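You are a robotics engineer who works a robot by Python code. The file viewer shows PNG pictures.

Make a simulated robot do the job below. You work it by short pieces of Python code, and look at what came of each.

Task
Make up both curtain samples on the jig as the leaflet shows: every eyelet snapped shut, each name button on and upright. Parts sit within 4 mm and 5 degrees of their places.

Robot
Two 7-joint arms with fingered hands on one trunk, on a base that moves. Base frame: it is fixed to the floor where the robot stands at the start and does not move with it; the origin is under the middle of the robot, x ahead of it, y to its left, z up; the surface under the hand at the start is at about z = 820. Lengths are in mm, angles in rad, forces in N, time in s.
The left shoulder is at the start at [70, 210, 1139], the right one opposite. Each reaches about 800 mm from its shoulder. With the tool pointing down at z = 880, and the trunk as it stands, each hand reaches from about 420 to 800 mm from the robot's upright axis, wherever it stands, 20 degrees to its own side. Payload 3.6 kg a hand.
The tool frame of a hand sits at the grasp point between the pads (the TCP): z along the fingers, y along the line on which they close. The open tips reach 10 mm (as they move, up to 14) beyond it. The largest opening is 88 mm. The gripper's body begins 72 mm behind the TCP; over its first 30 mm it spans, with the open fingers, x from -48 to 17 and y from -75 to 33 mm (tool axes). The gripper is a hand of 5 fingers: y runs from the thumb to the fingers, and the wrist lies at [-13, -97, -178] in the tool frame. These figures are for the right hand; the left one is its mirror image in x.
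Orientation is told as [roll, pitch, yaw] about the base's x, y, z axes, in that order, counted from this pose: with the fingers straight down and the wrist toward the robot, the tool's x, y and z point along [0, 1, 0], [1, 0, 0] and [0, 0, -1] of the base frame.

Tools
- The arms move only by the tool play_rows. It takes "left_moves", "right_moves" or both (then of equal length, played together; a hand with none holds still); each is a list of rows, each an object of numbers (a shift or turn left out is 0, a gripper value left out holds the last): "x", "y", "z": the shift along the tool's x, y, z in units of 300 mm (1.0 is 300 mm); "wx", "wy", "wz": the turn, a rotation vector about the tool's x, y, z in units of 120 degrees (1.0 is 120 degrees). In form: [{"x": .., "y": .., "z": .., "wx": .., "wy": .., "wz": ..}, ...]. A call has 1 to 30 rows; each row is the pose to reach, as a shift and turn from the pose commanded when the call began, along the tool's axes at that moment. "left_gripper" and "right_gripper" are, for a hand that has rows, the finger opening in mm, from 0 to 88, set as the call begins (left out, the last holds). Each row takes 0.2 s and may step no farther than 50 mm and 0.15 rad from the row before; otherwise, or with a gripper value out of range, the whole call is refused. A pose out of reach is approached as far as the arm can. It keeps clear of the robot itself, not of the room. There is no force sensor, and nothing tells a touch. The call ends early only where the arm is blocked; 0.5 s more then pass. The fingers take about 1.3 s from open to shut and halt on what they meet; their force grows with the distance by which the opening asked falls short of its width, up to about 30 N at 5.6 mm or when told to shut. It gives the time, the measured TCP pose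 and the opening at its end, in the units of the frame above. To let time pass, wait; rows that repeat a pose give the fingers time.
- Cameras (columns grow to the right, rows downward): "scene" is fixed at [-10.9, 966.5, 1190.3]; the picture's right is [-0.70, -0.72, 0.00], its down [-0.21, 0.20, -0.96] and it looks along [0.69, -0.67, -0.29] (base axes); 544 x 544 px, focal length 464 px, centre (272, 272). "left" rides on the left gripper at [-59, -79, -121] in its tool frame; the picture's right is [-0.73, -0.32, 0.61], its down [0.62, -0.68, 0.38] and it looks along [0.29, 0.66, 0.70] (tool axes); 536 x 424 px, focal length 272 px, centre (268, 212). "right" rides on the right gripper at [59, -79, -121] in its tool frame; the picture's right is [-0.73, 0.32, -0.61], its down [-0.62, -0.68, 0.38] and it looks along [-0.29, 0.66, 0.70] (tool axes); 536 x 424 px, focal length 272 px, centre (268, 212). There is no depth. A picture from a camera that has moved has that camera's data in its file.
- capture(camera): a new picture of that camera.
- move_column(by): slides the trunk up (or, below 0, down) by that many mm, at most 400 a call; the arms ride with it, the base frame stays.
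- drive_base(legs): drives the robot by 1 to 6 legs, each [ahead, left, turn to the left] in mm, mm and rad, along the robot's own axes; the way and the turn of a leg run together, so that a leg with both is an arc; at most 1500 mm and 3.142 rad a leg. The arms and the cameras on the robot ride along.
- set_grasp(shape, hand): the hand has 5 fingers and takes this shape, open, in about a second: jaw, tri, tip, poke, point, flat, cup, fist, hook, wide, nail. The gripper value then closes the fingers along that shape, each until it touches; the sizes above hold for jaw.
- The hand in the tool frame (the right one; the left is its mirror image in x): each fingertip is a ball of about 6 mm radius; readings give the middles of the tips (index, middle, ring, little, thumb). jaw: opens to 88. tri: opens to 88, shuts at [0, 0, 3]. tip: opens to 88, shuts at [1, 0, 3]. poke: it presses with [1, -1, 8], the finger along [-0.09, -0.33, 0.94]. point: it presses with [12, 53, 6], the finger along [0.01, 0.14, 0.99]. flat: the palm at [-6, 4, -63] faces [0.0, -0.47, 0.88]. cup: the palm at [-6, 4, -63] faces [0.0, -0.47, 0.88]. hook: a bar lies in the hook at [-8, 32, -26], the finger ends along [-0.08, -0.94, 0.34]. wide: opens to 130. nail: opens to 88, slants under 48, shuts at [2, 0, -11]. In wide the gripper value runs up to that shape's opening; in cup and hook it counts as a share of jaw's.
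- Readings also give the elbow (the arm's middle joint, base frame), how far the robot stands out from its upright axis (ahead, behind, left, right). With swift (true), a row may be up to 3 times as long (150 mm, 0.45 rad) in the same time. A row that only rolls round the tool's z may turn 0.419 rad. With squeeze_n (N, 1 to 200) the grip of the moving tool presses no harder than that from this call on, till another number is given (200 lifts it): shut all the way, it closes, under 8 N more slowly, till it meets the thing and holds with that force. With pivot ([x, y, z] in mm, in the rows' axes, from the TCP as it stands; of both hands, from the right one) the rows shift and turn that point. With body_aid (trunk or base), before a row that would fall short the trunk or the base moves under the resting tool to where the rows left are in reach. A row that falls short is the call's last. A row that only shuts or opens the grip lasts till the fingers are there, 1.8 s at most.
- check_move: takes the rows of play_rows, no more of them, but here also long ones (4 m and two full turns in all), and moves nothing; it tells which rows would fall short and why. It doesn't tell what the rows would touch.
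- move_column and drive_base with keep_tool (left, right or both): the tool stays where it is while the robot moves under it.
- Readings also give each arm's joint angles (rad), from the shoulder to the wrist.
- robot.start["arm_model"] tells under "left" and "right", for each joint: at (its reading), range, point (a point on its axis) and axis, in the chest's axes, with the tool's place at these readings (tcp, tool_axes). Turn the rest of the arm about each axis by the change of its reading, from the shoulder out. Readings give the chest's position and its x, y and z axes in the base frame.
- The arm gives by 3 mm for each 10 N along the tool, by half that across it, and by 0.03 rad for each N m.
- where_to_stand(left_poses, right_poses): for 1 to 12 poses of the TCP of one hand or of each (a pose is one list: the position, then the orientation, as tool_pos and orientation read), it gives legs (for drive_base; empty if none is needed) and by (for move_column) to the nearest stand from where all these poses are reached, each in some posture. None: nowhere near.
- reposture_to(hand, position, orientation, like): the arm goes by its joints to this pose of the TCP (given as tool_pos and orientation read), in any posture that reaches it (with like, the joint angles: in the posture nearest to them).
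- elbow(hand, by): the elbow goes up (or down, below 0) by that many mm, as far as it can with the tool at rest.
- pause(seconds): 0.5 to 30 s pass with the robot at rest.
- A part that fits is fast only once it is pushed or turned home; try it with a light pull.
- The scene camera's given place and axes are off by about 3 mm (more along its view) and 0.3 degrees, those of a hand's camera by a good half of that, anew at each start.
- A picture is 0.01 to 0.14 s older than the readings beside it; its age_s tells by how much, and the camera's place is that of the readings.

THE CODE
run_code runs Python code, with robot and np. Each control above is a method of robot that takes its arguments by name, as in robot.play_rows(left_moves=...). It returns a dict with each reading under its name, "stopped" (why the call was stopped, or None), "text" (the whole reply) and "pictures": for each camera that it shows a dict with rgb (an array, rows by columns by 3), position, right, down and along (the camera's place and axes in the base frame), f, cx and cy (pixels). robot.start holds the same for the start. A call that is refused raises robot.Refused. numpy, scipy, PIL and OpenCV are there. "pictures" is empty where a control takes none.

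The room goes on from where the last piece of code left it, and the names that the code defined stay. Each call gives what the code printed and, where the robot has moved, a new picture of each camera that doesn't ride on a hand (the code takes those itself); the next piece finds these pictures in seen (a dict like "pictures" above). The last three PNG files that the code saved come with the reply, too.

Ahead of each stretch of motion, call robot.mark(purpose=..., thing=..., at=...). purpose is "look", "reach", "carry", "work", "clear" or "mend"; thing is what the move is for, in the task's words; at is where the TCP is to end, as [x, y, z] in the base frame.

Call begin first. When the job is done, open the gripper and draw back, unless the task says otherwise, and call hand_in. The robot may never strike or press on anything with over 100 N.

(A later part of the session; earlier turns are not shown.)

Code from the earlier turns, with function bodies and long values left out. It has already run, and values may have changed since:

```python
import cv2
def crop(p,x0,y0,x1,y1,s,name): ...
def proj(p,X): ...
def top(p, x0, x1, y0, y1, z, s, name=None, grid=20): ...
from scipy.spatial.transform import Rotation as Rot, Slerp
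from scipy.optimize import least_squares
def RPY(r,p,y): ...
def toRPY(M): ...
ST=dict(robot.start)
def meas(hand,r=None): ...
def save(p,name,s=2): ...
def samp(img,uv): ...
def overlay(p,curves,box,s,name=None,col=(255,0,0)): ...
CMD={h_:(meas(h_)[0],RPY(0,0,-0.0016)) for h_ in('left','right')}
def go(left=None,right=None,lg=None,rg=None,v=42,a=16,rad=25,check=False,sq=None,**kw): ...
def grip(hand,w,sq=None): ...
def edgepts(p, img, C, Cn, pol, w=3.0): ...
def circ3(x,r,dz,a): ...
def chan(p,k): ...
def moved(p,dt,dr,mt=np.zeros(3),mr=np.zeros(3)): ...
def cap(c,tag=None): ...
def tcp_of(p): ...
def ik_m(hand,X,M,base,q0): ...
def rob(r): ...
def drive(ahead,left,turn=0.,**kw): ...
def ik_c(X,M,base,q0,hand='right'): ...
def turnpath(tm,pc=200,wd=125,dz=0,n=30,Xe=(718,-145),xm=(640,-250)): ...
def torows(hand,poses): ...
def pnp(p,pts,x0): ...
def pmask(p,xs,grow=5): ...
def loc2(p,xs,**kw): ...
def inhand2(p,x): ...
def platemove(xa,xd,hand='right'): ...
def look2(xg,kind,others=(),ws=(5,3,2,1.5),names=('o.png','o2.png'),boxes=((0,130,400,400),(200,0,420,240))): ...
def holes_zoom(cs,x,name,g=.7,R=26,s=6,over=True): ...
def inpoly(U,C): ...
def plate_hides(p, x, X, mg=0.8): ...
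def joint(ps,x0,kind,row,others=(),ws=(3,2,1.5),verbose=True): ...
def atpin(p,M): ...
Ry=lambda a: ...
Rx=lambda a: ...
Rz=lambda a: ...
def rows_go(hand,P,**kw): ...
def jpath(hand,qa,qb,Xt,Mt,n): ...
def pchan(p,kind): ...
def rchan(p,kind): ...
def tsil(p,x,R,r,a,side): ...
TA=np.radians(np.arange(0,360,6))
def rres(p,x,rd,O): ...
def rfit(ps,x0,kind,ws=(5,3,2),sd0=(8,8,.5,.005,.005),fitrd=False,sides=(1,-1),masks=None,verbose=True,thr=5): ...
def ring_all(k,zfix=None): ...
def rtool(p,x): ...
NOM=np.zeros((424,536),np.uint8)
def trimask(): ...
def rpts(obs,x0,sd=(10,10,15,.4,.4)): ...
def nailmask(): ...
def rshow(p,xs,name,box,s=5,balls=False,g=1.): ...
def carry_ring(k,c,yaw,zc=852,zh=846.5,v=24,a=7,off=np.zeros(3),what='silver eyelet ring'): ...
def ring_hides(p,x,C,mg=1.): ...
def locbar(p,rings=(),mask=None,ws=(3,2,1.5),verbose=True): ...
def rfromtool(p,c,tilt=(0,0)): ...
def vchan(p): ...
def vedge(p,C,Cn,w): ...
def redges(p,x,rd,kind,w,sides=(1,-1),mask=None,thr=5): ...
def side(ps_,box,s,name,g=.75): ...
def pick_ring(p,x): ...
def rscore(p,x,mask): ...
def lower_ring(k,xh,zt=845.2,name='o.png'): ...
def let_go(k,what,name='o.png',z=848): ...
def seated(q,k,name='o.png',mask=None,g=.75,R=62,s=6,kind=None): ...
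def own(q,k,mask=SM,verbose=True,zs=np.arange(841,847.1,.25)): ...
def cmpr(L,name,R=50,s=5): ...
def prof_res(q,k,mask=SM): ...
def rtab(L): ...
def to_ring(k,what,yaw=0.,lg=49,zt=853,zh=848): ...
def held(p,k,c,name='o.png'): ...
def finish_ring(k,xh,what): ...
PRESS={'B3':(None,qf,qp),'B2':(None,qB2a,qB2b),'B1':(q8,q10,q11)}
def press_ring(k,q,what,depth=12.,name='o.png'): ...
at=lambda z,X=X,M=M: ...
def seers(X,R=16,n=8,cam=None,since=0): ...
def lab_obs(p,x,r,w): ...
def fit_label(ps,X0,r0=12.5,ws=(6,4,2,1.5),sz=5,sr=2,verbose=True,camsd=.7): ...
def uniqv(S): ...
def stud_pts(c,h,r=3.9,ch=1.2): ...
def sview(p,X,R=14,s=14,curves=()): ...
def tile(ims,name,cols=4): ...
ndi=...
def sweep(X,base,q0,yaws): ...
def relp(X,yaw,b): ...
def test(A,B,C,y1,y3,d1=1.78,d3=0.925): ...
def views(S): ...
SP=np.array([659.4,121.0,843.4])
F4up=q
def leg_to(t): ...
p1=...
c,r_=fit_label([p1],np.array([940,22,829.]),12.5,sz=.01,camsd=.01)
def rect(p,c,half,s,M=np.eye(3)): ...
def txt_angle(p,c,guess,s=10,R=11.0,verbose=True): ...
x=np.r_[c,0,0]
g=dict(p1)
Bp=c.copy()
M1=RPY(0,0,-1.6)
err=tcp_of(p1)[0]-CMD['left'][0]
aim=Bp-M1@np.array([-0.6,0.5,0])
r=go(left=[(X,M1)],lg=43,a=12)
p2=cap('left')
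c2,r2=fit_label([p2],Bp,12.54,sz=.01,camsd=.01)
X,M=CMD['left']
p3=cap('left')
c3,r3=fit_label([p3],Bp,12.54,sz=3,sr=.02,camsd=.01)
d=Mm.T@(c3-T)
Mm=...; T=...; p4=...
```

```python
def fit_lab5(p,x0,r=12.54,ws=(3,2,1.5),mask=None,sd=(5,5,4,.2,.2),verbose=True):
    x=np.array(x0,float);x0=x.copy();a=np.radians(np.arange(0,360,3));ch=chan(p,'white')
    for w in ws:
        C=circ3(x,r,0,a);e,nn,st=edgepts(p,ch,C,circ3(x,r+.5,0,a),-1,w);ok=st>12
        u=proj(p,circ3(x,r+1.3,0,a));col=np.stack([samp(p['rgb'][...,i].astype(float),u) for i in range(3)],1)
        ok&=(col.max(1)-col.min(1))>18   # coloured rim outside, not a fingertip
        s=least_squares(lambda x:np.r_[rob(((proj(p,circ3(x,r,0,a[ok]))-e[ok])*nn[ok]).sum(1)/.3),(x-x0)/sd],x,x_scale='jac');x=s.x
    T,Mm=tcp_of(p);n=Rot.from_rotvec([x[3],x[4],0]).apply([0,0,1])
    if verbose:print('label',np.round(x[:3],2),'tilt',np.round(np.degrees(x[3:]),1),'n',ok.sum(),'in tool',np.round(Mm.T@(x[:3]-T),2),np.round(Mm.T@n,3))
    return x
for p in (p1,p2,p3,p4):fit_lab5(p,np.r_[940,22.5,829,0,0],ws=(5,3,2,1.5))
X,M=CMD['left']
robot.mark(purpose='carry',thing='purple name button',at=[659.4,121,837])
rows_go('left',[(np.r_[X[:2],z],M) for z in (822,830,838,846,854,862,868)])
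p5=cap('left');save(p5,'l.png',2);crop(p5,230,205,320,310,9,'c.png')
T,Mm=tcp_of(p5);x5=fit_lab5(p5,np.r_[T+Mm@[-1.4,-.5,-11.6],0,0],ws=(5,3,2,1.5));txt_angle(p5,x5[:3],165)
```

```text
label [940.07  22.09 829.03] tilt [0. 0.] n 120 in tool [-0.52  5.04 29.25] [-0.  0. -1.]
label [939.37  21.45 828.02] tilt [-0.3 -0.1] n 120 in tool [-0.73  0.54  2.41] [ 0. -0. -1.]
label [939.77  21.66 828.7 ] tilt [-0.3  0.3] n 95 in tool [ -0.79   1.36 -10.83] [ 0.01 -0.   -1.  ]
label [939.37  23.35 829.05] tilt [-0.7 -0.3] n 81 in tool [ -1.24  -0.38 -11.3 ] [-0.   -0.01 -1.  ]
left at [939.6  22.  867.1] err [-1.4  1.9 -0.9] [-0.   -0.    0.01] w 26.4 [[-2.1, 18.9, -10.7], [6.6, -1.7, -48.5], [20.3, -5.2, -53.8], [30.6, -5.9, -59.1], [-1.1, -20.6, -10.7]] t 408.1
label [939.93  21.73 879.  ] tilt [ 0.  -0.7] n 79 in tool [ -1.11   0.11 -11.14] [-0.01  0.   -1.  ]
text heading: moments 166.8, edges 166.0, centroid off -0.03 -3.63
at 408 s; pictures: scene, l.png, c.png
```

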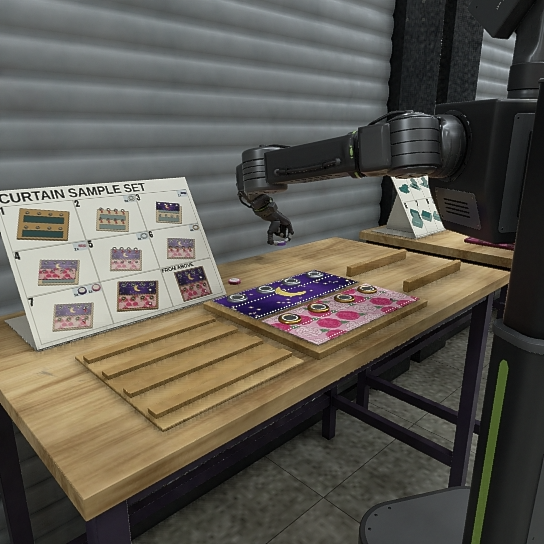

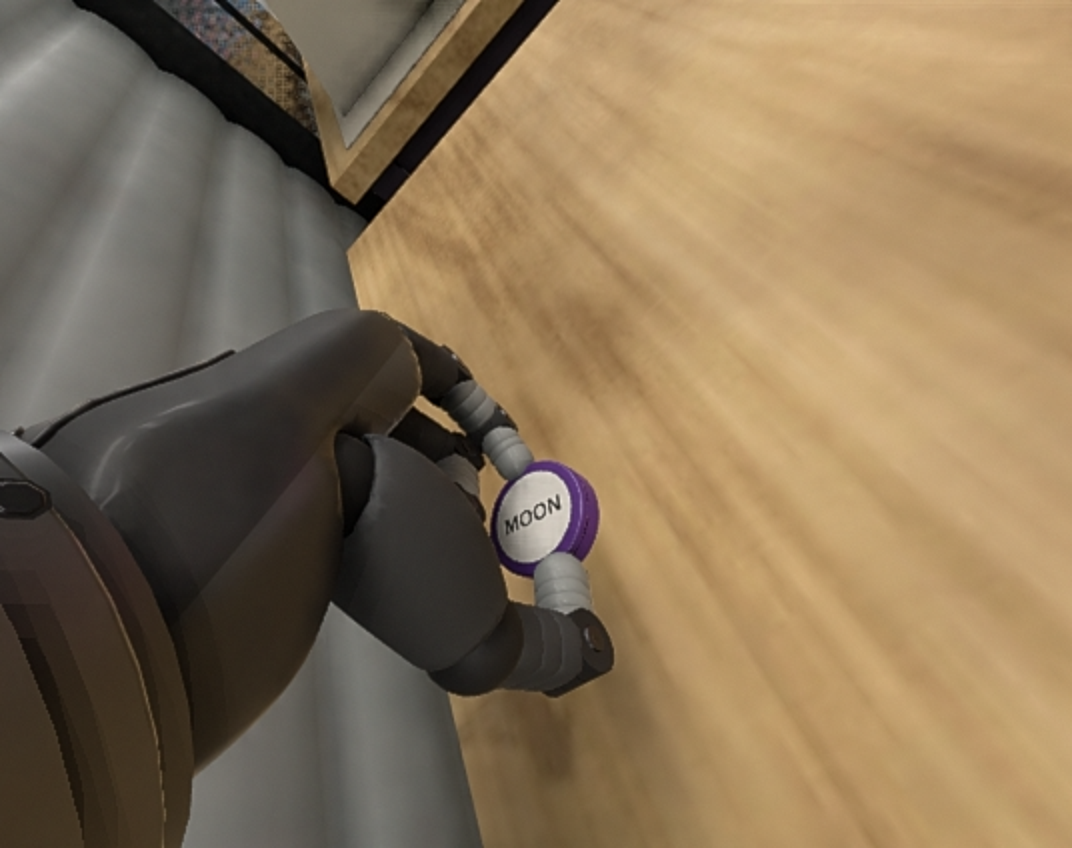

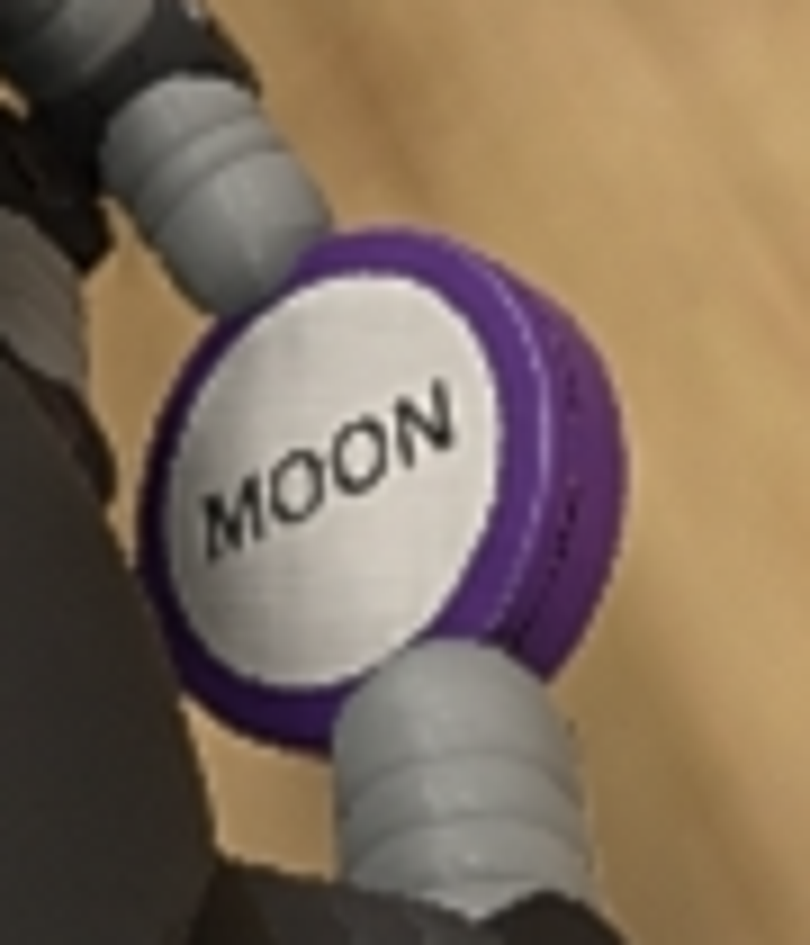

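```python
cur=np.array(ST['robot x, y, heading']);print(cur,ST['chest position'])
q0=np.array(ST['left_joint angles'])
yaws=np.arange(-0.8,0.81,0.2);print(yaws)
for B in ([90,156,-0.494],[90,110,-0.494],[110,100,-0.4],[150,90,-0.2]):
    B=np.array(B,float);b=np.r_[B[:2],1160,B[2]]
    print(B)
    for nm,X in (('purpleS',[659,121,836]),('pinkB  ',[869.5,255.8,817])):
        q=q0.copy();o=[]
        for y in np.r_[-1.6,-1.2,yaws]:
            m,q=ik_m('left',X,RPY(0,0,y),b,q);o.append(m)
        print('  ',nm,np.array(o[2:]))
    P=[relp([720,118,875],-0.7,B),relp([659,121,868],0.22,B),relp([659,121,826],0.22,B),relp([659,121,826],0.45,B),relp([659,121,875],0.22,B),relp([869.5,255.8,875],-0.45,B),relp([869.5,255.8,817],-0.45,B)]
    print(robot.check_move(left_moves=torows('left',P))['text'].split('\n')[0])
```

```text
[266.7   60.9   -0.49] [267.7, 62.3, 1166.6]
[-0.8 -0.6 -0.4 -0.2 -0.   0.2  0.4  0.6  0.8]
[ 90.   156.    -0.49]
   purpleS [0.62 0.47 0.32 0.18 0.16 0.14 0.14 0.12 0.1 ]
   pinkB   [-0.09 -0.2  -0.29 -0.35 -0.38 -0.37 -0.32 -0.24 -0.14]
every row is in reach
[ 90.   110.    -0.49]
   purpleS [0.57 0.53 0.4  0.25 0.13 0.14 0.14 0.11 0.08]
   pinkB   [-0.06 -0.17 -0.27 -0.35 -0.39 -0.39 -0.36 -0.29 -0.2 ]
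every row is in reach
[110.  100.   -0.4]
   purpleS [0.56 0.51 0.35 0.2  0.2  0.13 0.14 0.12 0.1 ]
   pinkB   [-0.1  -0.21 -0.31 -0.39 -0.43 -0.43 -0.4  -0.33 -0.23]
every row is in reach
[150.   90.   -0.2]
   purpleS [0.55 0.5  0.34 0.21 0.2  0.14 0.13 0.15 0.14]
   pinkB   [-0.14 -0.26 -0.35 -0.42 -0.46 -0.46 -0.42 -0.34 -0.24]
every row is in reach
at 408 s; pictures: scene
```

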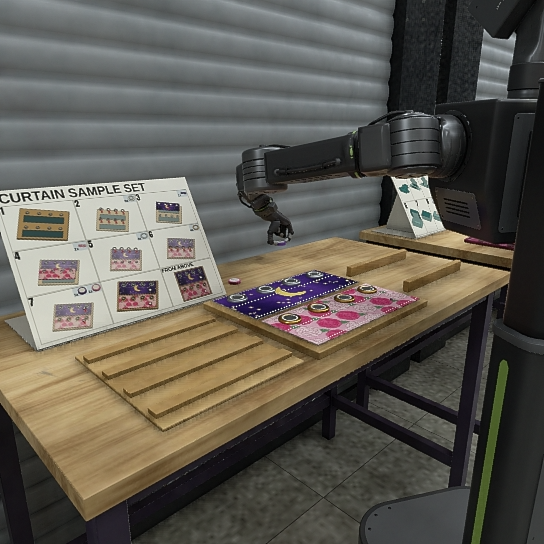

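```python
hd5=166.0
T5,M5=tcp_of(p5);tdir=M5.T@np.array([np.cos(np.radians(hd5)),np.sin(np.radians(hd5)),0])
L=leg_to([95,135,cur[2]]);print(L)
robot.mark(purpose='carry',thing='purple name button',at=[659.4,121,837])
r=drive(*L);print(r['stopped'],r['robot x, y, heading'],r['left_grip_width'])
p6=cap('left');T,Mm=tcp_of(p6);x6=fit_lab5(p6,np.r_[T+Mm@[-1.1,.1,-11.2],0,0],ws=(5,3,2,1.5));txt_angle(p6,x6[:3],165)
inh=Mm.T@(x6[:3]-T)
yaw2=toRPY(M5)[2]+np.radians(270.14-hd5);print('yaw2',yaw2)
if np.linalg.norm(inh-[-1.1,.1,-11.2])<2.5:
    M2=RPY(0,0,yaw2);X2=np.r_[(SP-M2@inh)[:2],852]
    X0=CMD['left'][0]
    W=[(np.r_[X2[:2]+0.25*(X0-X2)[:2],866],RPY(0,0,yaw2-0.4)),(X2,M2)]
    r=go(left=W,check=True)
    if 'every row is in reach' in r['text']:
        r=go(left=W,a=10);print(r['left_joint angles'])
        p7=cap('left');save(p7,'l.png',2)
```

```text
[-186.30673694322317, -16.170954503944014, 0.0]
left cmd [771.67  93.93 868.  ] meas [771.36  94.81 867.12]
right cmd [ 385.25 -381.91  950.  ] meas [ 385.47 -382.37  949.87]
chest [96.5, 135.5, 1165.6] dyaw -0.0001063441074820953 t 410.3
None [92.0, 137.4, -0.495] 26.4
label [769.92  94.96 878.8 ] tilt [-0.1 -0.7] n 73 in tool [ -1.07   0.15 -11.07] [-0.01  0.   -1.  ]
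text heading: moments 166.2, edges 166.0, centroid off -0.11 -4.35
yaw2 0.22829906169721603
every row is in reach
left fingertips at the last pose, as now bent (base frame): [[675.0, 126.0, 862.0], [653.0, 130.0, 900.0], [646.0, 143.0, 905.0], [643.0, 152.0, 910.0], [636.0, 117.0, 862.0]]
left n 17 at [656.8 123.6 851.4] err [-2.2  1.6 -0.6] [-0.   -0.    0.01] w 26.4 t 414.3
[1.56, 0.887, -2.005, 1.998, 0.749, -1.433, 2.058]
at 414 s; pictures: scene, l.png
```

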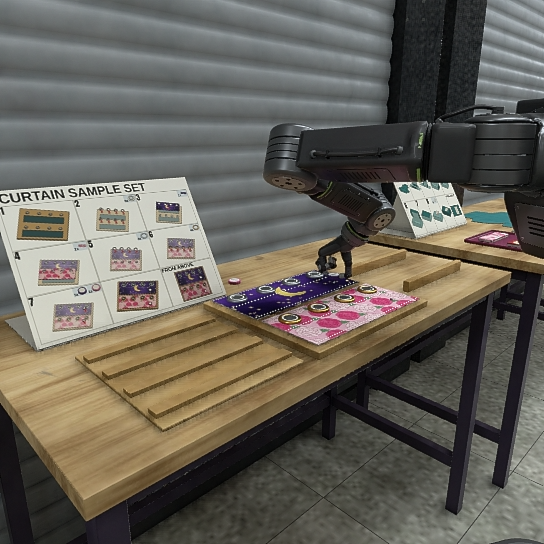

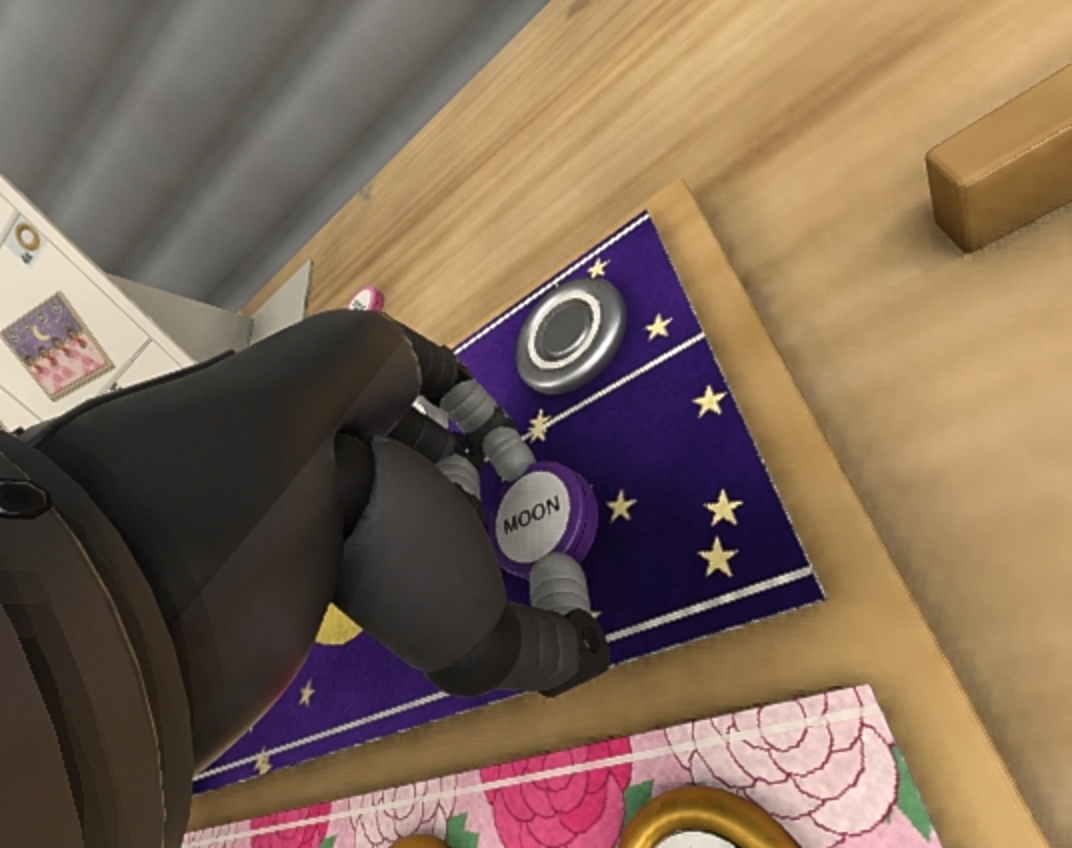

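```python
q7=locbar(p7,mask=NOM)
ref=PRESS['B4'][1]
a=top(ref,620,720,55,165,839.2,6,grid=10);b=top(q7,620,720,55,165,839.2,6,grid=10)
tile([a,b],'t.png',2)
def stars(p,z=839.2,s=8,box=(615,770,55,200)):
    im=top(p,*box,z,s,grid=0).astype(float);g=im[...,1]
    m=(g>110)&(im[...,0]-im[...,2]>25)
    l,n=ndi.label(m);out=[]
    for i in range(1,n+1):
        mm=l==i;A=mm.sum()/s/s
        if 14<A<90:
            md=ndi.binary_dilation(mm,iterations=6)
            ring=ndi.binary_dilation(md,iterations=3)&~md
            col=im[ring]
            if ((col[:,2]-col[:,1])>8).mean()<.97:continue
            w=np.clip(g-60,0,80)*md;cy,cx=ndi.center_of_mass(w)
            out.append([box[1]-(cy+.5)/s,box[3]-(cx+.5)/s,A])
    return np.array(out)
for nm,p in (('B4.0',PRESS['B4'][0]),('B4.1',PRESS['B4'][1]),('B4.2',PRESS['B4'][2]),('F4up',F4up),('now',q7),('raw',p7)):
    print(nm);print(stars(p))
```

```text
loc [ 0.1  -0.79  0.97 -0.   -0.   -0.  ] TCP [657.2 122.2 852.5] [('F4', 15, 8, -0.2), ('B2', 15, 11, 0.3), ('B3', 12, 17, 0.0), ('B3', 15, 9, 0.6), ('B4', 12, 60, -0.2), ('B4', 15, 42, -0.1)]
B4.0
[[713.59  78.4   32.17]
 [679.88  72.47  34.  ]
 [672.72 135.64  31.84]
 [671.98 119.11  32.27]
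 [661.65 106.76  31.41]
 [649.43  79.52  32.44]
 [638.26  85.07  34.89]]
B4.1
[[713.97  78.1   32.83]
 [680.1   72.16  34.11]
 [672.8  135.5   31.86]
 [672.06 118.94  32.69]
 [661.74 106.53  31.19]
 [649.52  79.23  32.77]
 [638.31  84.78  34.7 ]]
B4.2
[[714.1   78.13  31.77]
 [680.32  72.15  33.89]
 [672.9  135.43  31.45]
 [672.21 118.86  32.06]
 [661.91 106.45  30.78]
 [649.71  79.11  32.06]
 [638.51  84.64  34.52]]
F4up
[[714.2   77.92  30.27]]
now
[[713.99  77.97  33.03]
 [679.91  71.99  35.72]
 [649.11  79.07  34.25]
 [637.83  84.71  33.95]]
raw
[[712.8   78.63  32.25]
 [679.02  72.66  35.11]
 [648.47  79.67  33.7 ]
 [637.27  85.25  33.38]]
at 414 s; pictures: t.png
```

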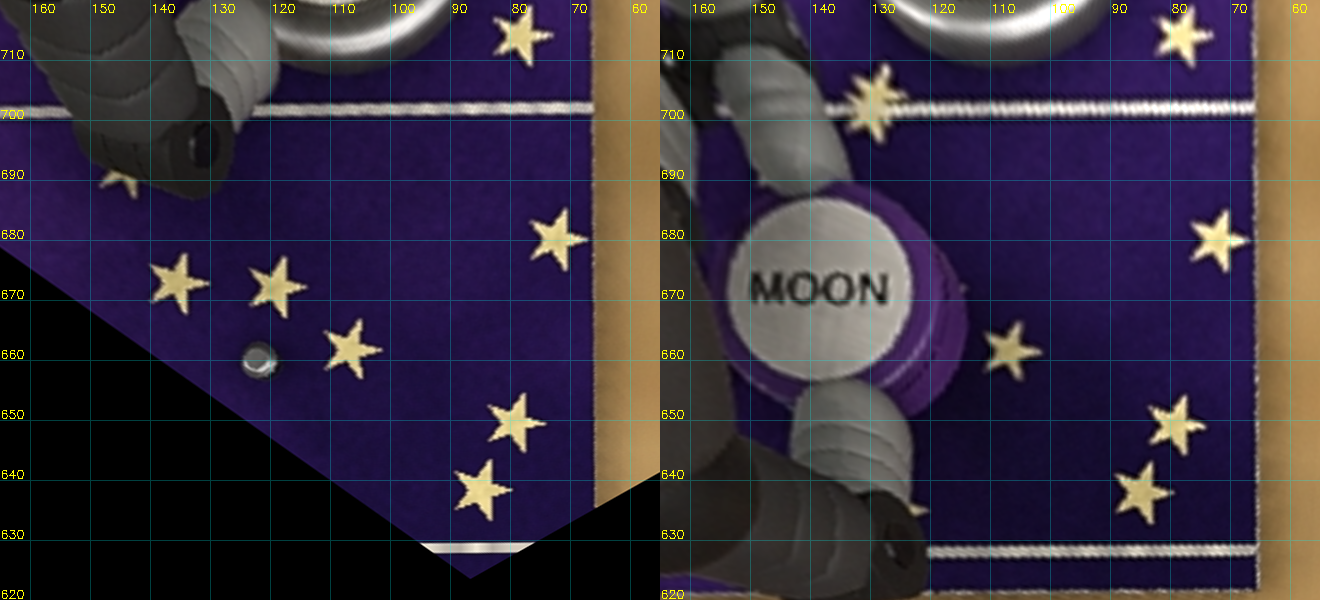

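```python
REFS=stars(ref)
def locstar(p,mask=NOM,verbose=True):
    q=locbar(p,mask=mask,verbose=False);S=stars(q);d=[]
    for s in S:
        k=np.argmin(np.linalg.norm(REFS[:,:2]-s[:2],axis=1))
        if np.linalg.norm(REFS[k,:2]-s[:2])<3 and s[0]<700:d.append(REFS[k,:2]-s[:2])
    dd=np.r_[np.mean(d,0) if d else [0,0],0]
    q2=moved(q,dd,np.zeros(3));q2['TM']=(q['TM'][0]+dd,q['TM'][1])
    if verbose:print('star shift',dd,len(d),'TCP',q2['TM'][0])
    return q2
def inhand(q,guess=(-1.1,.1,-11.2),hd=270):
    T,Mm=tcp_of(q);x=fit_lab5(q,np.r_[T+Mm@np.array(guess),0,0],ws=(5,3,2,1.5));a=txt_angle(q,x[:3],hd)
    return x,a[1]
q7=locstar(p7);x7,a7=inhand(q7)
X,M=CMD['left'];n=Rot.from_rotvec([x7[3],x7[4],0]).apply([0,0,1]);bot=x7[:3]-8.7*n
d=SP-bot;print('bottom',bot,'d',d)
M3=Rot.from_rotvec([0,0,np.radians(270.14-a7)]).as_matrix()@M
X3=np.r_[X[:2]+d[:2],X[2]+d[2]+2.5]
rows_go('left',[((X+X3)/2+np.r_[d[:2]/2,0],M3),(X3,M3)])
p8=cap('left');q8=locstar(p8);x8,a8=inhand(q8);n=Rot.from_rotvec([x8[3],x8[4],0]).apply([0,0,1]);bot=x8[:3]-8.7*n;print('bottom',bot,'d',SP-bot,ST['left_joint angles'])
```

```text
star shift [0.36 0.13 0.  ] 3 TCP [657.58 122.36 852.48]
label [658.02 121.69 863.55] tilt [0.3 0.9] n 101 in tool [ -0.75   0.31 -11.07] [-0.01  0.02 -1.  ]
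text heading: moments 268.8, edges 268.8, centroid off 0.11 -2.34
bottom [657.89 121.74 854.85] d [  1.51  -0.74 -11.45]
left at [658.  122.5 842.2] err [-2.5  1.2 -0.9] [ 0.   -0.    0.01] w 26.4 [[-2.1, 18.9, -10.7], [6.6, -1.7, -48.5], [21.6, -3.5, -54.9], [30.8, -5.1, -59.0], [-0.4, -19.6, -11.6]] t 415.0
star shift [0.18 0.11 0.  ] 2 TCP [659.65 121.45 844.11]
label [660.13 120.81 855.14] tilt [0.3 1. ] n 100 in tool [ -0.73   0.33 -11.02] [-0.01  0.02 -1.  ]
text heading: moments 270.5, edges 270.2, centroid off 0.11 -2.32
bottom [659.99 120.86 846.44] d [-0.59  0.14 -3.04] [1.553, 0.862, -2.023, 1.969, 0.752, -1.428, 2.089]
at 415 s; pictures: scene
```

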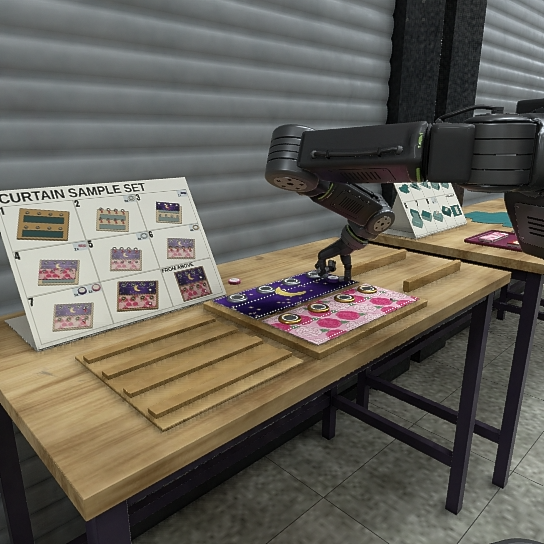

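```python
X,M=CMD['left'];d=SP-bot
Xa=np.r_[X[:2]+d[:2],X[2]]
rows_go('left',[(Xa-[0,0,2.5],M),(Xa-[0,0,5],M),(Xa-[0,0,7.6],M)])
p9=cap('left');q9=locstar(p9);x9,a9=inhand(q9);n=Rot.from_rotvec([x9[3],x9[4],0]).apply([0,0,1]);bot=x9[:3]-8.7*n;print('bottom',bot,'d',SP-bot,CMD['left'][0])
crop(p9,220,195,330,320,8,'c.png')
```

```text
left at [657.9 122.7 834.9] err [-2.   1.3 -0.6] [ 0.   -0.    0.01] w 26.3 [[-2.1, 18.9, -10.7], [6.6, -1.7, -48.5], [21.6, -3.5, -54.9], [30.8, -5.1, -59.0], [-0.4, -19.6, -11.6]] t 415.9
star shift [ 0.19 -0.01  0.  ] 3 TCP [658.52 121.51 836.76]
label [658.87 120.73 848.76] tilt [ 0.3 -0.3] n 101 in tool [ -0.83   0.21 -12.  ] [-0.  0. -1.]
text heading: moments 269.2, edges 270.8, centroid off 0.15 -2.35
bottom [658.91 120.77 840.06] d [0.49 0.23 3.34] [659.94 121.4  835.45]
at 416 s; pictures: scene, c.png
```

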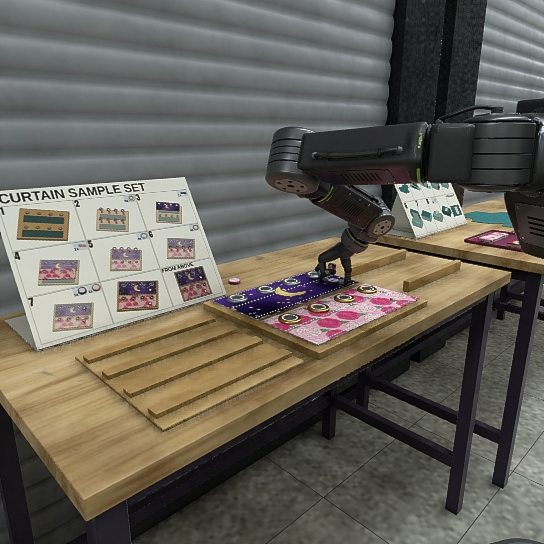

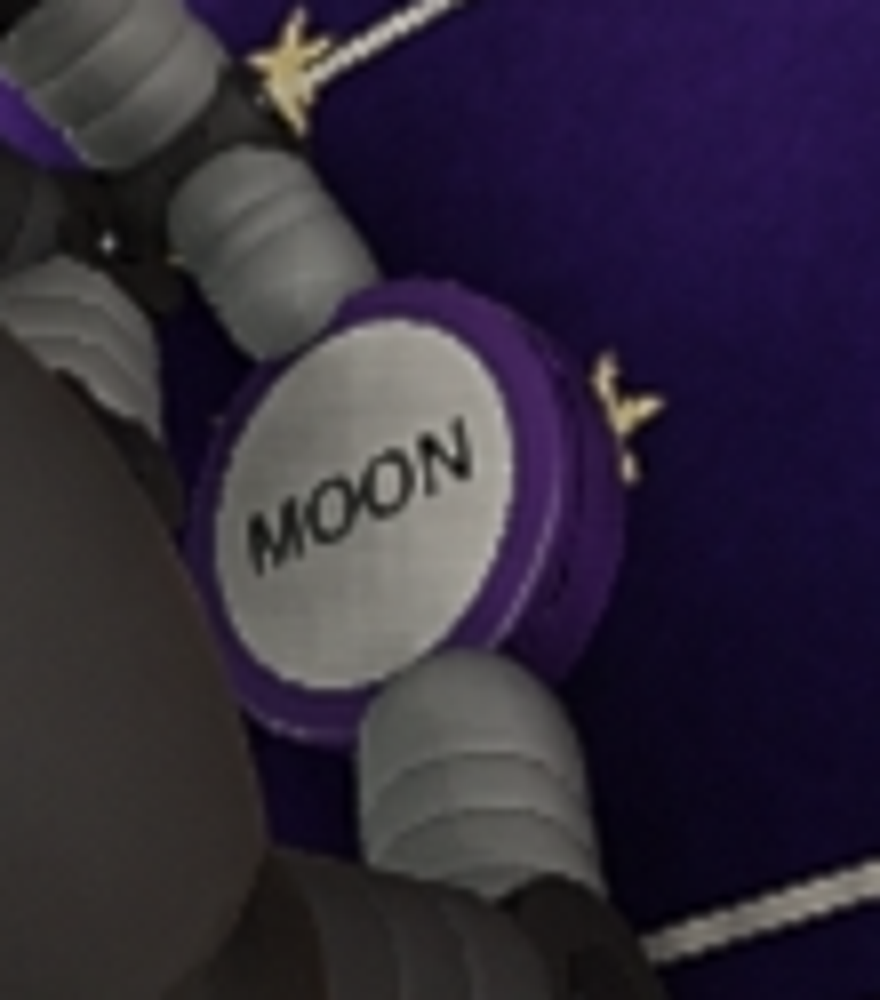

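```python
X,M=CMD['left']
robot.mark(purpose='work',thing='purple name button',at=[659.4,121,845])
rows_go('left',[(X,M),(X+[0,0,1],M),(X+[0,0,7],M),(X+[0,0,13],M),(X+[0,0,15.5],M)],left_gripper=39,squeeze_n=200)
p10=cap('left');q10=locstar(p10);x10=fit_lab5(q10,x9,ws=(5,3,2,1.5));txt_angle(q10,x10[:3],270)
crop(p10,220,195,330,320,8,'c.png')
```

```text
left at [656.7 122.4 849.9] err [-3.2  1.  -1.1] [ 0.   -0.    0.01] w 40.0 [[-1.4, 26.5, -10.1], [7.1, -2.9, -40.1], [20.7, -6.3, -46.6], [30.4, -7.0, -52.3], [-1.2, -27.4, -11.3]] t 418.3
star shift [ 0.46 -0.15  0.  ] 2 TCP [659.03 121.63 851.39]
label [658.33 120.49 848.9 ] tilt [ 0.2 -0.3] n 108 in tool [-0.93 -0.98  2.49] [-0. -0. -1.]
text heading: moments 274.5, edges 273.8, centroid off 0.00 -1.46
at 418 s; pictures: scene, c.png
```

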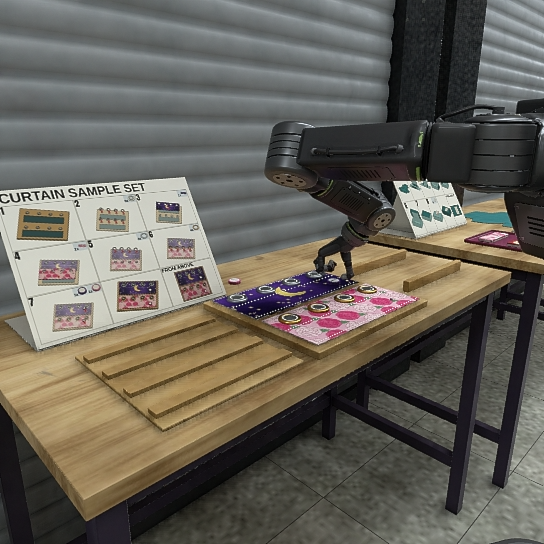

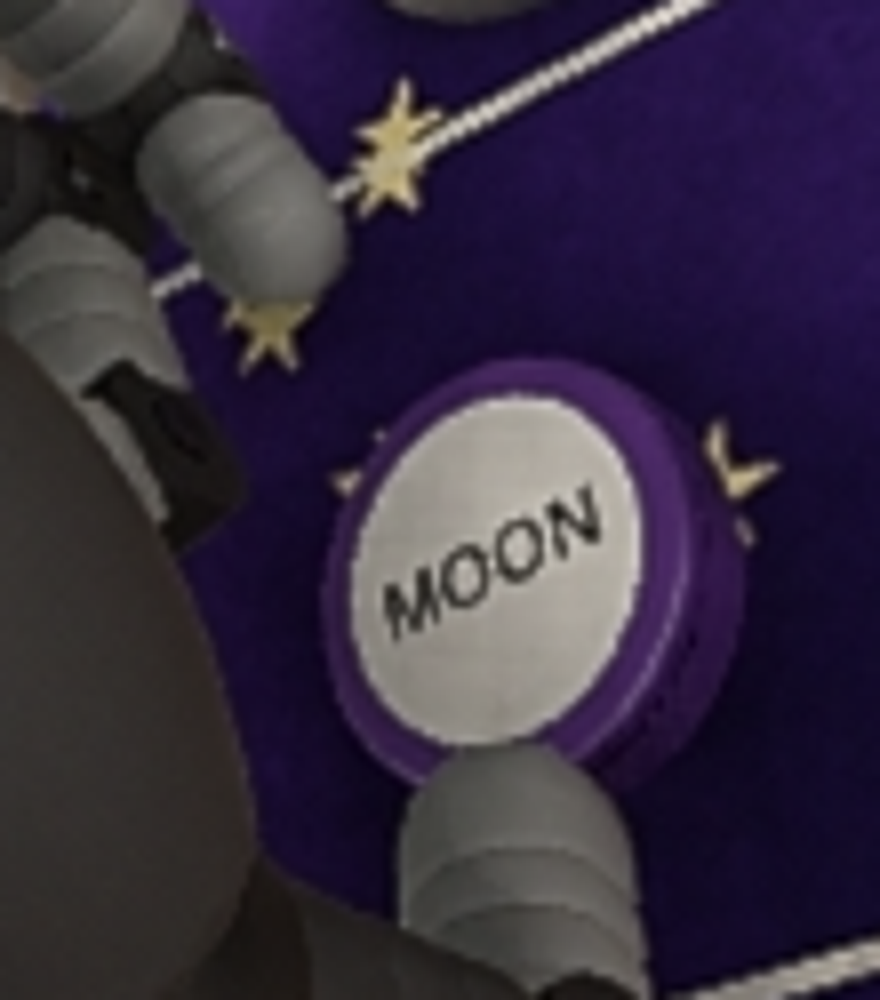

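```python
def dark(p,c,s=10,R=11.3):
    im,Xg,Yg=rect(p,c,14,s);g=im.astype(float).mean(2)
    bg=ndi.gaussian_filter(ndi.grey_closing(g,size=(2*s+5,2*s+5)),4)
    return np.clip(1-g/bg-0.04,0,None)*(np.hypot(Xg,Yg)<R),Xg,Yg
def ang2(p,c,guess,name=None):
    w,Xg,Yg=dark(p,c);o=[]
    for th in np.arange(guess-12,guess+12,.2):
        a=np.radians(th);t=-Xg*np.sin(a)+Yg*np.cos(a);l=Xg*np.cos(a)+Yg*np.sin(a);m=(abs(l)<10)&(abs(t)<4.5)
        ww=w*m;mu=(ww*t).sum()/ww.sum();ml=(ww*l).sum()/ww.sum()
        tb=(t[m]+6)*10;i=np.floor(tb).astype(int);f=tb-i;h=np.bincount(i,w[m]*(1-f),122)+np.bincount(i+1,w[m]*f,122);h=ndi.gaussian_filter1d(h,2.5)
        o.append((th,(ww*(t-mu)*(l-ml)).sum(),(np.diff(h)**2).sum()))
    o=np.array(o);a1=o[np.argmin(abs(o[:,1])),0];a2=o[np.argmax(ndi.gaussian_filter1d(o[:,2],3)),0]
    print('heading: moments %.1f edges %.1f'%(a1,a2))
    return (a1+a2)/2
def seam(q,x0,y0,y1,z=839.2):
    s=8;im=top(q,x0-5,x0+5,y0,y1,z,s,grid=0).astype(float).min(2);w=np.clip(im-70,0,None)
    xs=x0+5-(np.arange(im.shape[0])+.5)/s;ys=y1-(np.arange(im.shape[1])+.5)/s;ok=w.sum(0)>50
    xc=(w*xs[:,None]).sum(0)[ok]/w.sum(0)[ok];k=np.polyfit(ys[ok],xc,1);return 270-np.degrees(np.arctan(k[0]))
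for p,x,g in ((p1,np.array([940.07,22.09,829.03]),165),(p5,x5[:3],165),(q7,x7[:3],270),(q8,x8[:3],270),(q9,x9[:3],270),(q10,x10[:3],272)):ang2(p,x,g)
print('seams',seam(q10,701.8,70,120),seam(q10,628.3,70,112),seam(q8,701.8,70,120),seam(q8,628.3,70,112))
top(q10,635,685,95,145,x10[2],16,'t.png',grid=5)
```

```text
heading: moments 165.4 edges 165.6
heading: moments 165.4 edges 166.0
heading: moments 269.2 edges 269.0
heading: moments 270.8 edges 270.6
heading: moments 270.4 edges 271.0
heading: moments 273.4 edges 273.8
seams 270.3368752744055 270.3074856647838 270.41682383382687 270.4186553290725
at 418 s; pictures: t.png
```

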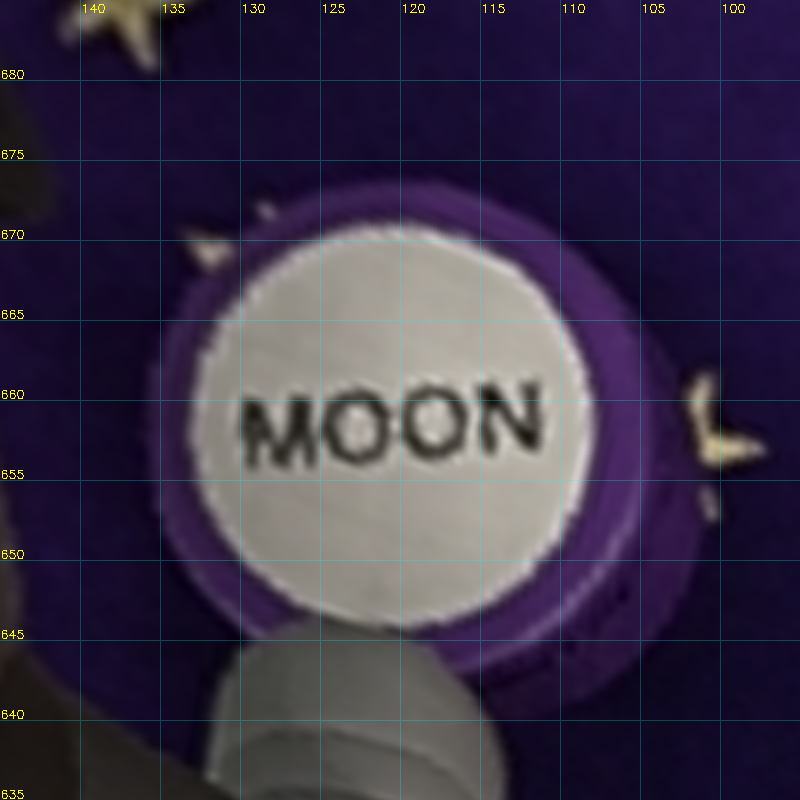

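```python
X,M=CMD['left'];X=X+M@np.array([0.2,-0.6,0])
Mt=Rot.from_rotvec([0,0,np.radians(-3.5)]).as_matrix()@M;Mh=Rot.from_rotvec([0,0,np.radians(-1.7)]).as_matrix()@M
rows_go('left',[(X-[0,0,.5],M),(X-[0,0,1.5],M),(X-[0,0,4],M),(X-[0,0,7],M),(X-[0,0,8.3],M),(X-[0,0,8.3],Mh),(X-[0,0,8.3],Mt)],left_gripper=23,squeeze_n=200)
p11=cap('left');q11=locstar(p11);x11=fit_lab5(q11,x10,ws=(3,2,1.5),sd=(1,1,1,.03,.03));ang2(q11,x11[:3],271)
crop(p11,220,195,330,320,8,'c.png');top(q11,635,685,95,145,x11[2],16,'t.png',grid=5);print(CMD['left'][0])
```

```text
left at [656.1 124.  842.1] err [-3.2  2.6 -0.6] [-0.    0.    0.02] w 23.8 [[-1.9, 17.0, -11.5], [7.1, -2.9, -40.1], [20.7, -6.3, -46.6], [30.4, -7.0, -52.3], [-0.4, -18.3, -12.4]] t 420.8
star shift [ 0.23 -0.17  0.  ] 2 TCP [658.38 121.7  843.9 ]
label [658.96 120.48 848.59] tilt [ 0.1 -0. ] n 95 in tool [-1.33  0.32 -4.69] [-0.01  0.   -1.  ]
heading: moments 273.0 edges 273.8
[659.31 121.45 842.65]
at 421 s; pictures: scene, c.png, t.png
```

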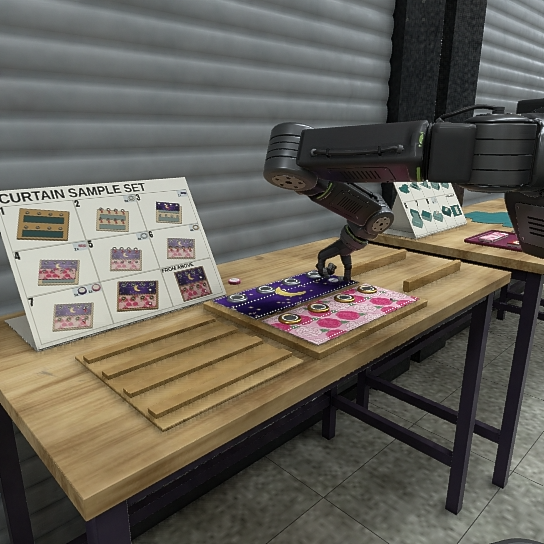

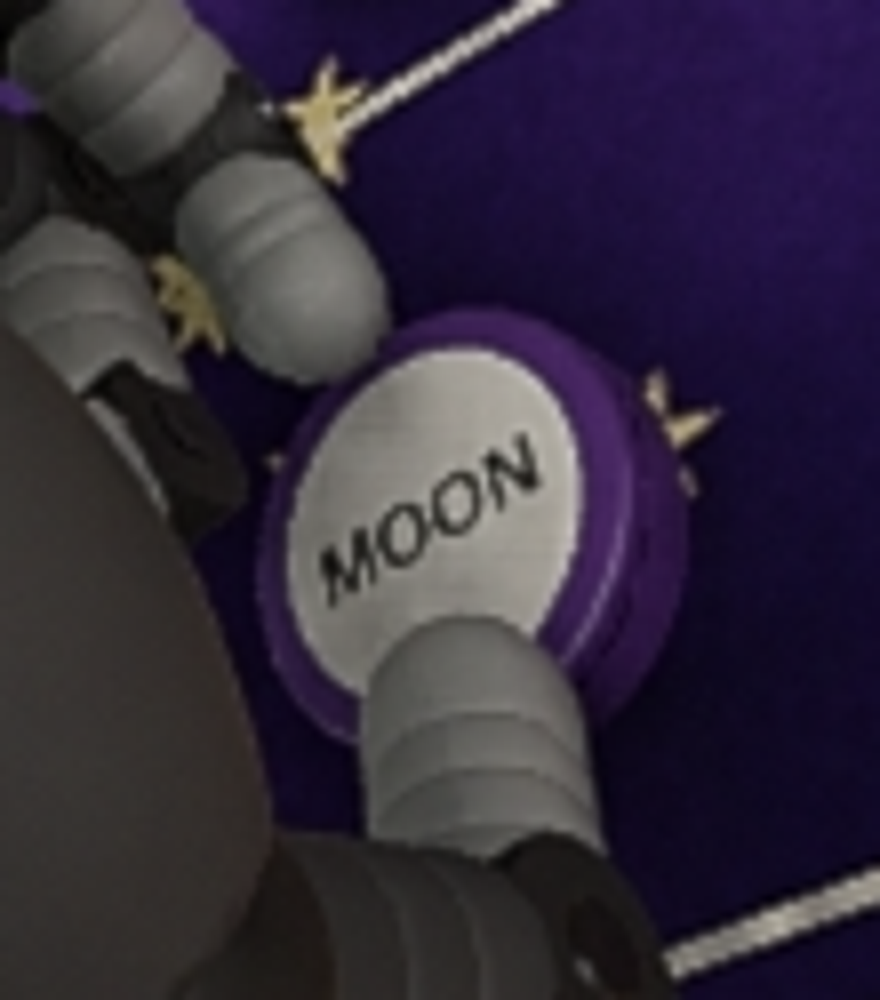

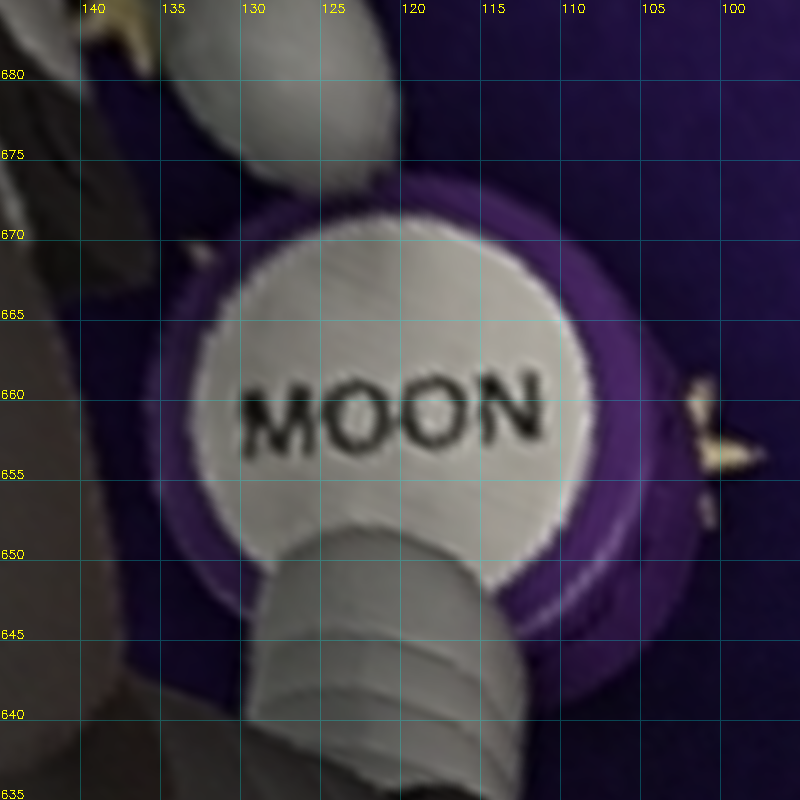

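```python
X,M=CMD['left'];Rz_=lambda a:Rot.from_rotvec([0,0,np.radians(a)]).as_matrix()
rows_go('left',[(X-[0,0,2.2],M),(X-[0,0,2.2],Rz_(-2)@M),(X-[0,0,2.2],Rz_(-4)@M)])
p12=cap('left');q12=locstar(p12);x12=fit_lab5(q12,x11,ws=(3,2,1.5),sd=(1,1,1,.03,.03));ang2(q12,x12[:3],271)
top(q12,635,685,95,145,x12[2],16,'t.png',grid=5);print(CMD['left'][0],toRPY(q12['TM'][1]),toRPY(q11['TM'][1]),toRPY(q10['TM'][1]))
```

```text
left at [656.4 124.2 842. ] err [-2.9  2.8  1.5] [-0.01 -0.01  0.01] w 23.4 [[-1.9, 17.0, -11.5], [7.1, -2.9, -40.1], [20.7, -6.3, -46.6], [30.4, -7.0, -52.3], [-2.4, -17.4, -11.6]] t 421.9
star shift [ 0.53 -0.09  0.  ] 3 TCP [658.49 122.   844.23]
label [658.86 120.46 848.87] tilt [ 0.4 -0.2] n 94 in tool [-1.59  0.21 -4.63] [-0.01  0.01 -1.  ]
heading: moments 272.0 edges 272.4
[659.31 121.45 840.45] [-0.   -0.01  0.13] [-0.   -0.    0.21] [-0.   -0.    0.26]
at 422 s; pictures: scene, t.png
```

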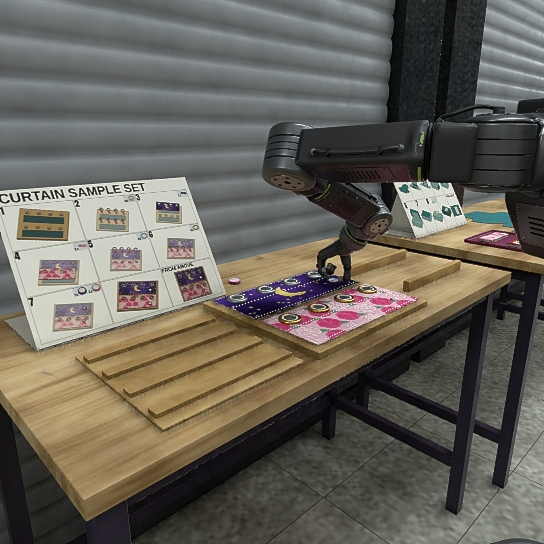

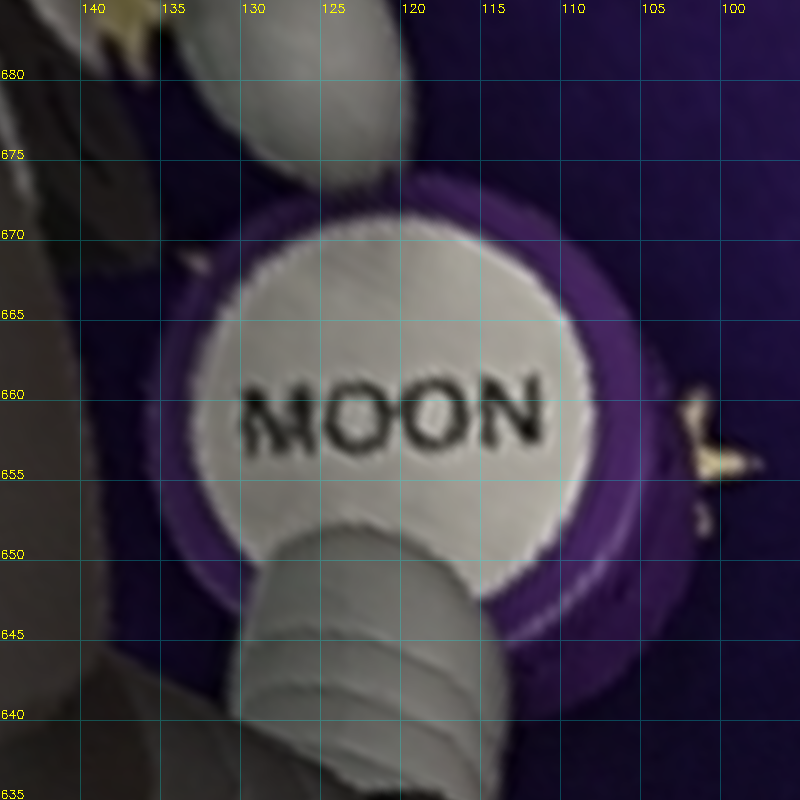

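```python
X,M=CMD['left'];Mt=Rz_(-2.5)@M
rows_go('left',[(X,Mt),(X-[0,0,3],Mt),(X-[0,0,6.5],Mt),(X-[0,0,9],Mt),(X-[0,0,9],Mt)],squeeze_n=4)
p13=cap('left');q13=locstar(p13);x13=fit_lab5(q13,x12,ws=(4,3,2,1.5),sd=(2,2,3,.05,.05));ang2(q13,x13[:3],271)
top(q13,635,685,95,145,x13[2],16,'t.png',grid=5);crop(p13,220,195,330,320,8,'c.png');print(CMD['left'][0])
```

```text
left at [656.9 121.7 842.5] err [-2.4  0.3 11. ] [-0.   -0.01  0.02] w 24.5 [[-2.3, 17.4, -10.7], [7.1, -2.9, -40.1], [20.7, -6.3, -46.6], [30.4, -7.0, -52.3], [-1.6, -18.3, -12.1]] t 423.0
star shift [0.48 0.14 0.  ] 3 TCP [657.95 121.41 843.34]
label [658.54 120.37 849.07] tilt [ 0.1 -0.1] n 92 in tool [-1.12  0.57 -5.72] [-0.01  0.01 -1.  ]
heading: moments 270.2 edges 270.6
[659.31 121.45 831.45]
at 423 s; pictures: scene, t.png, c.png
```

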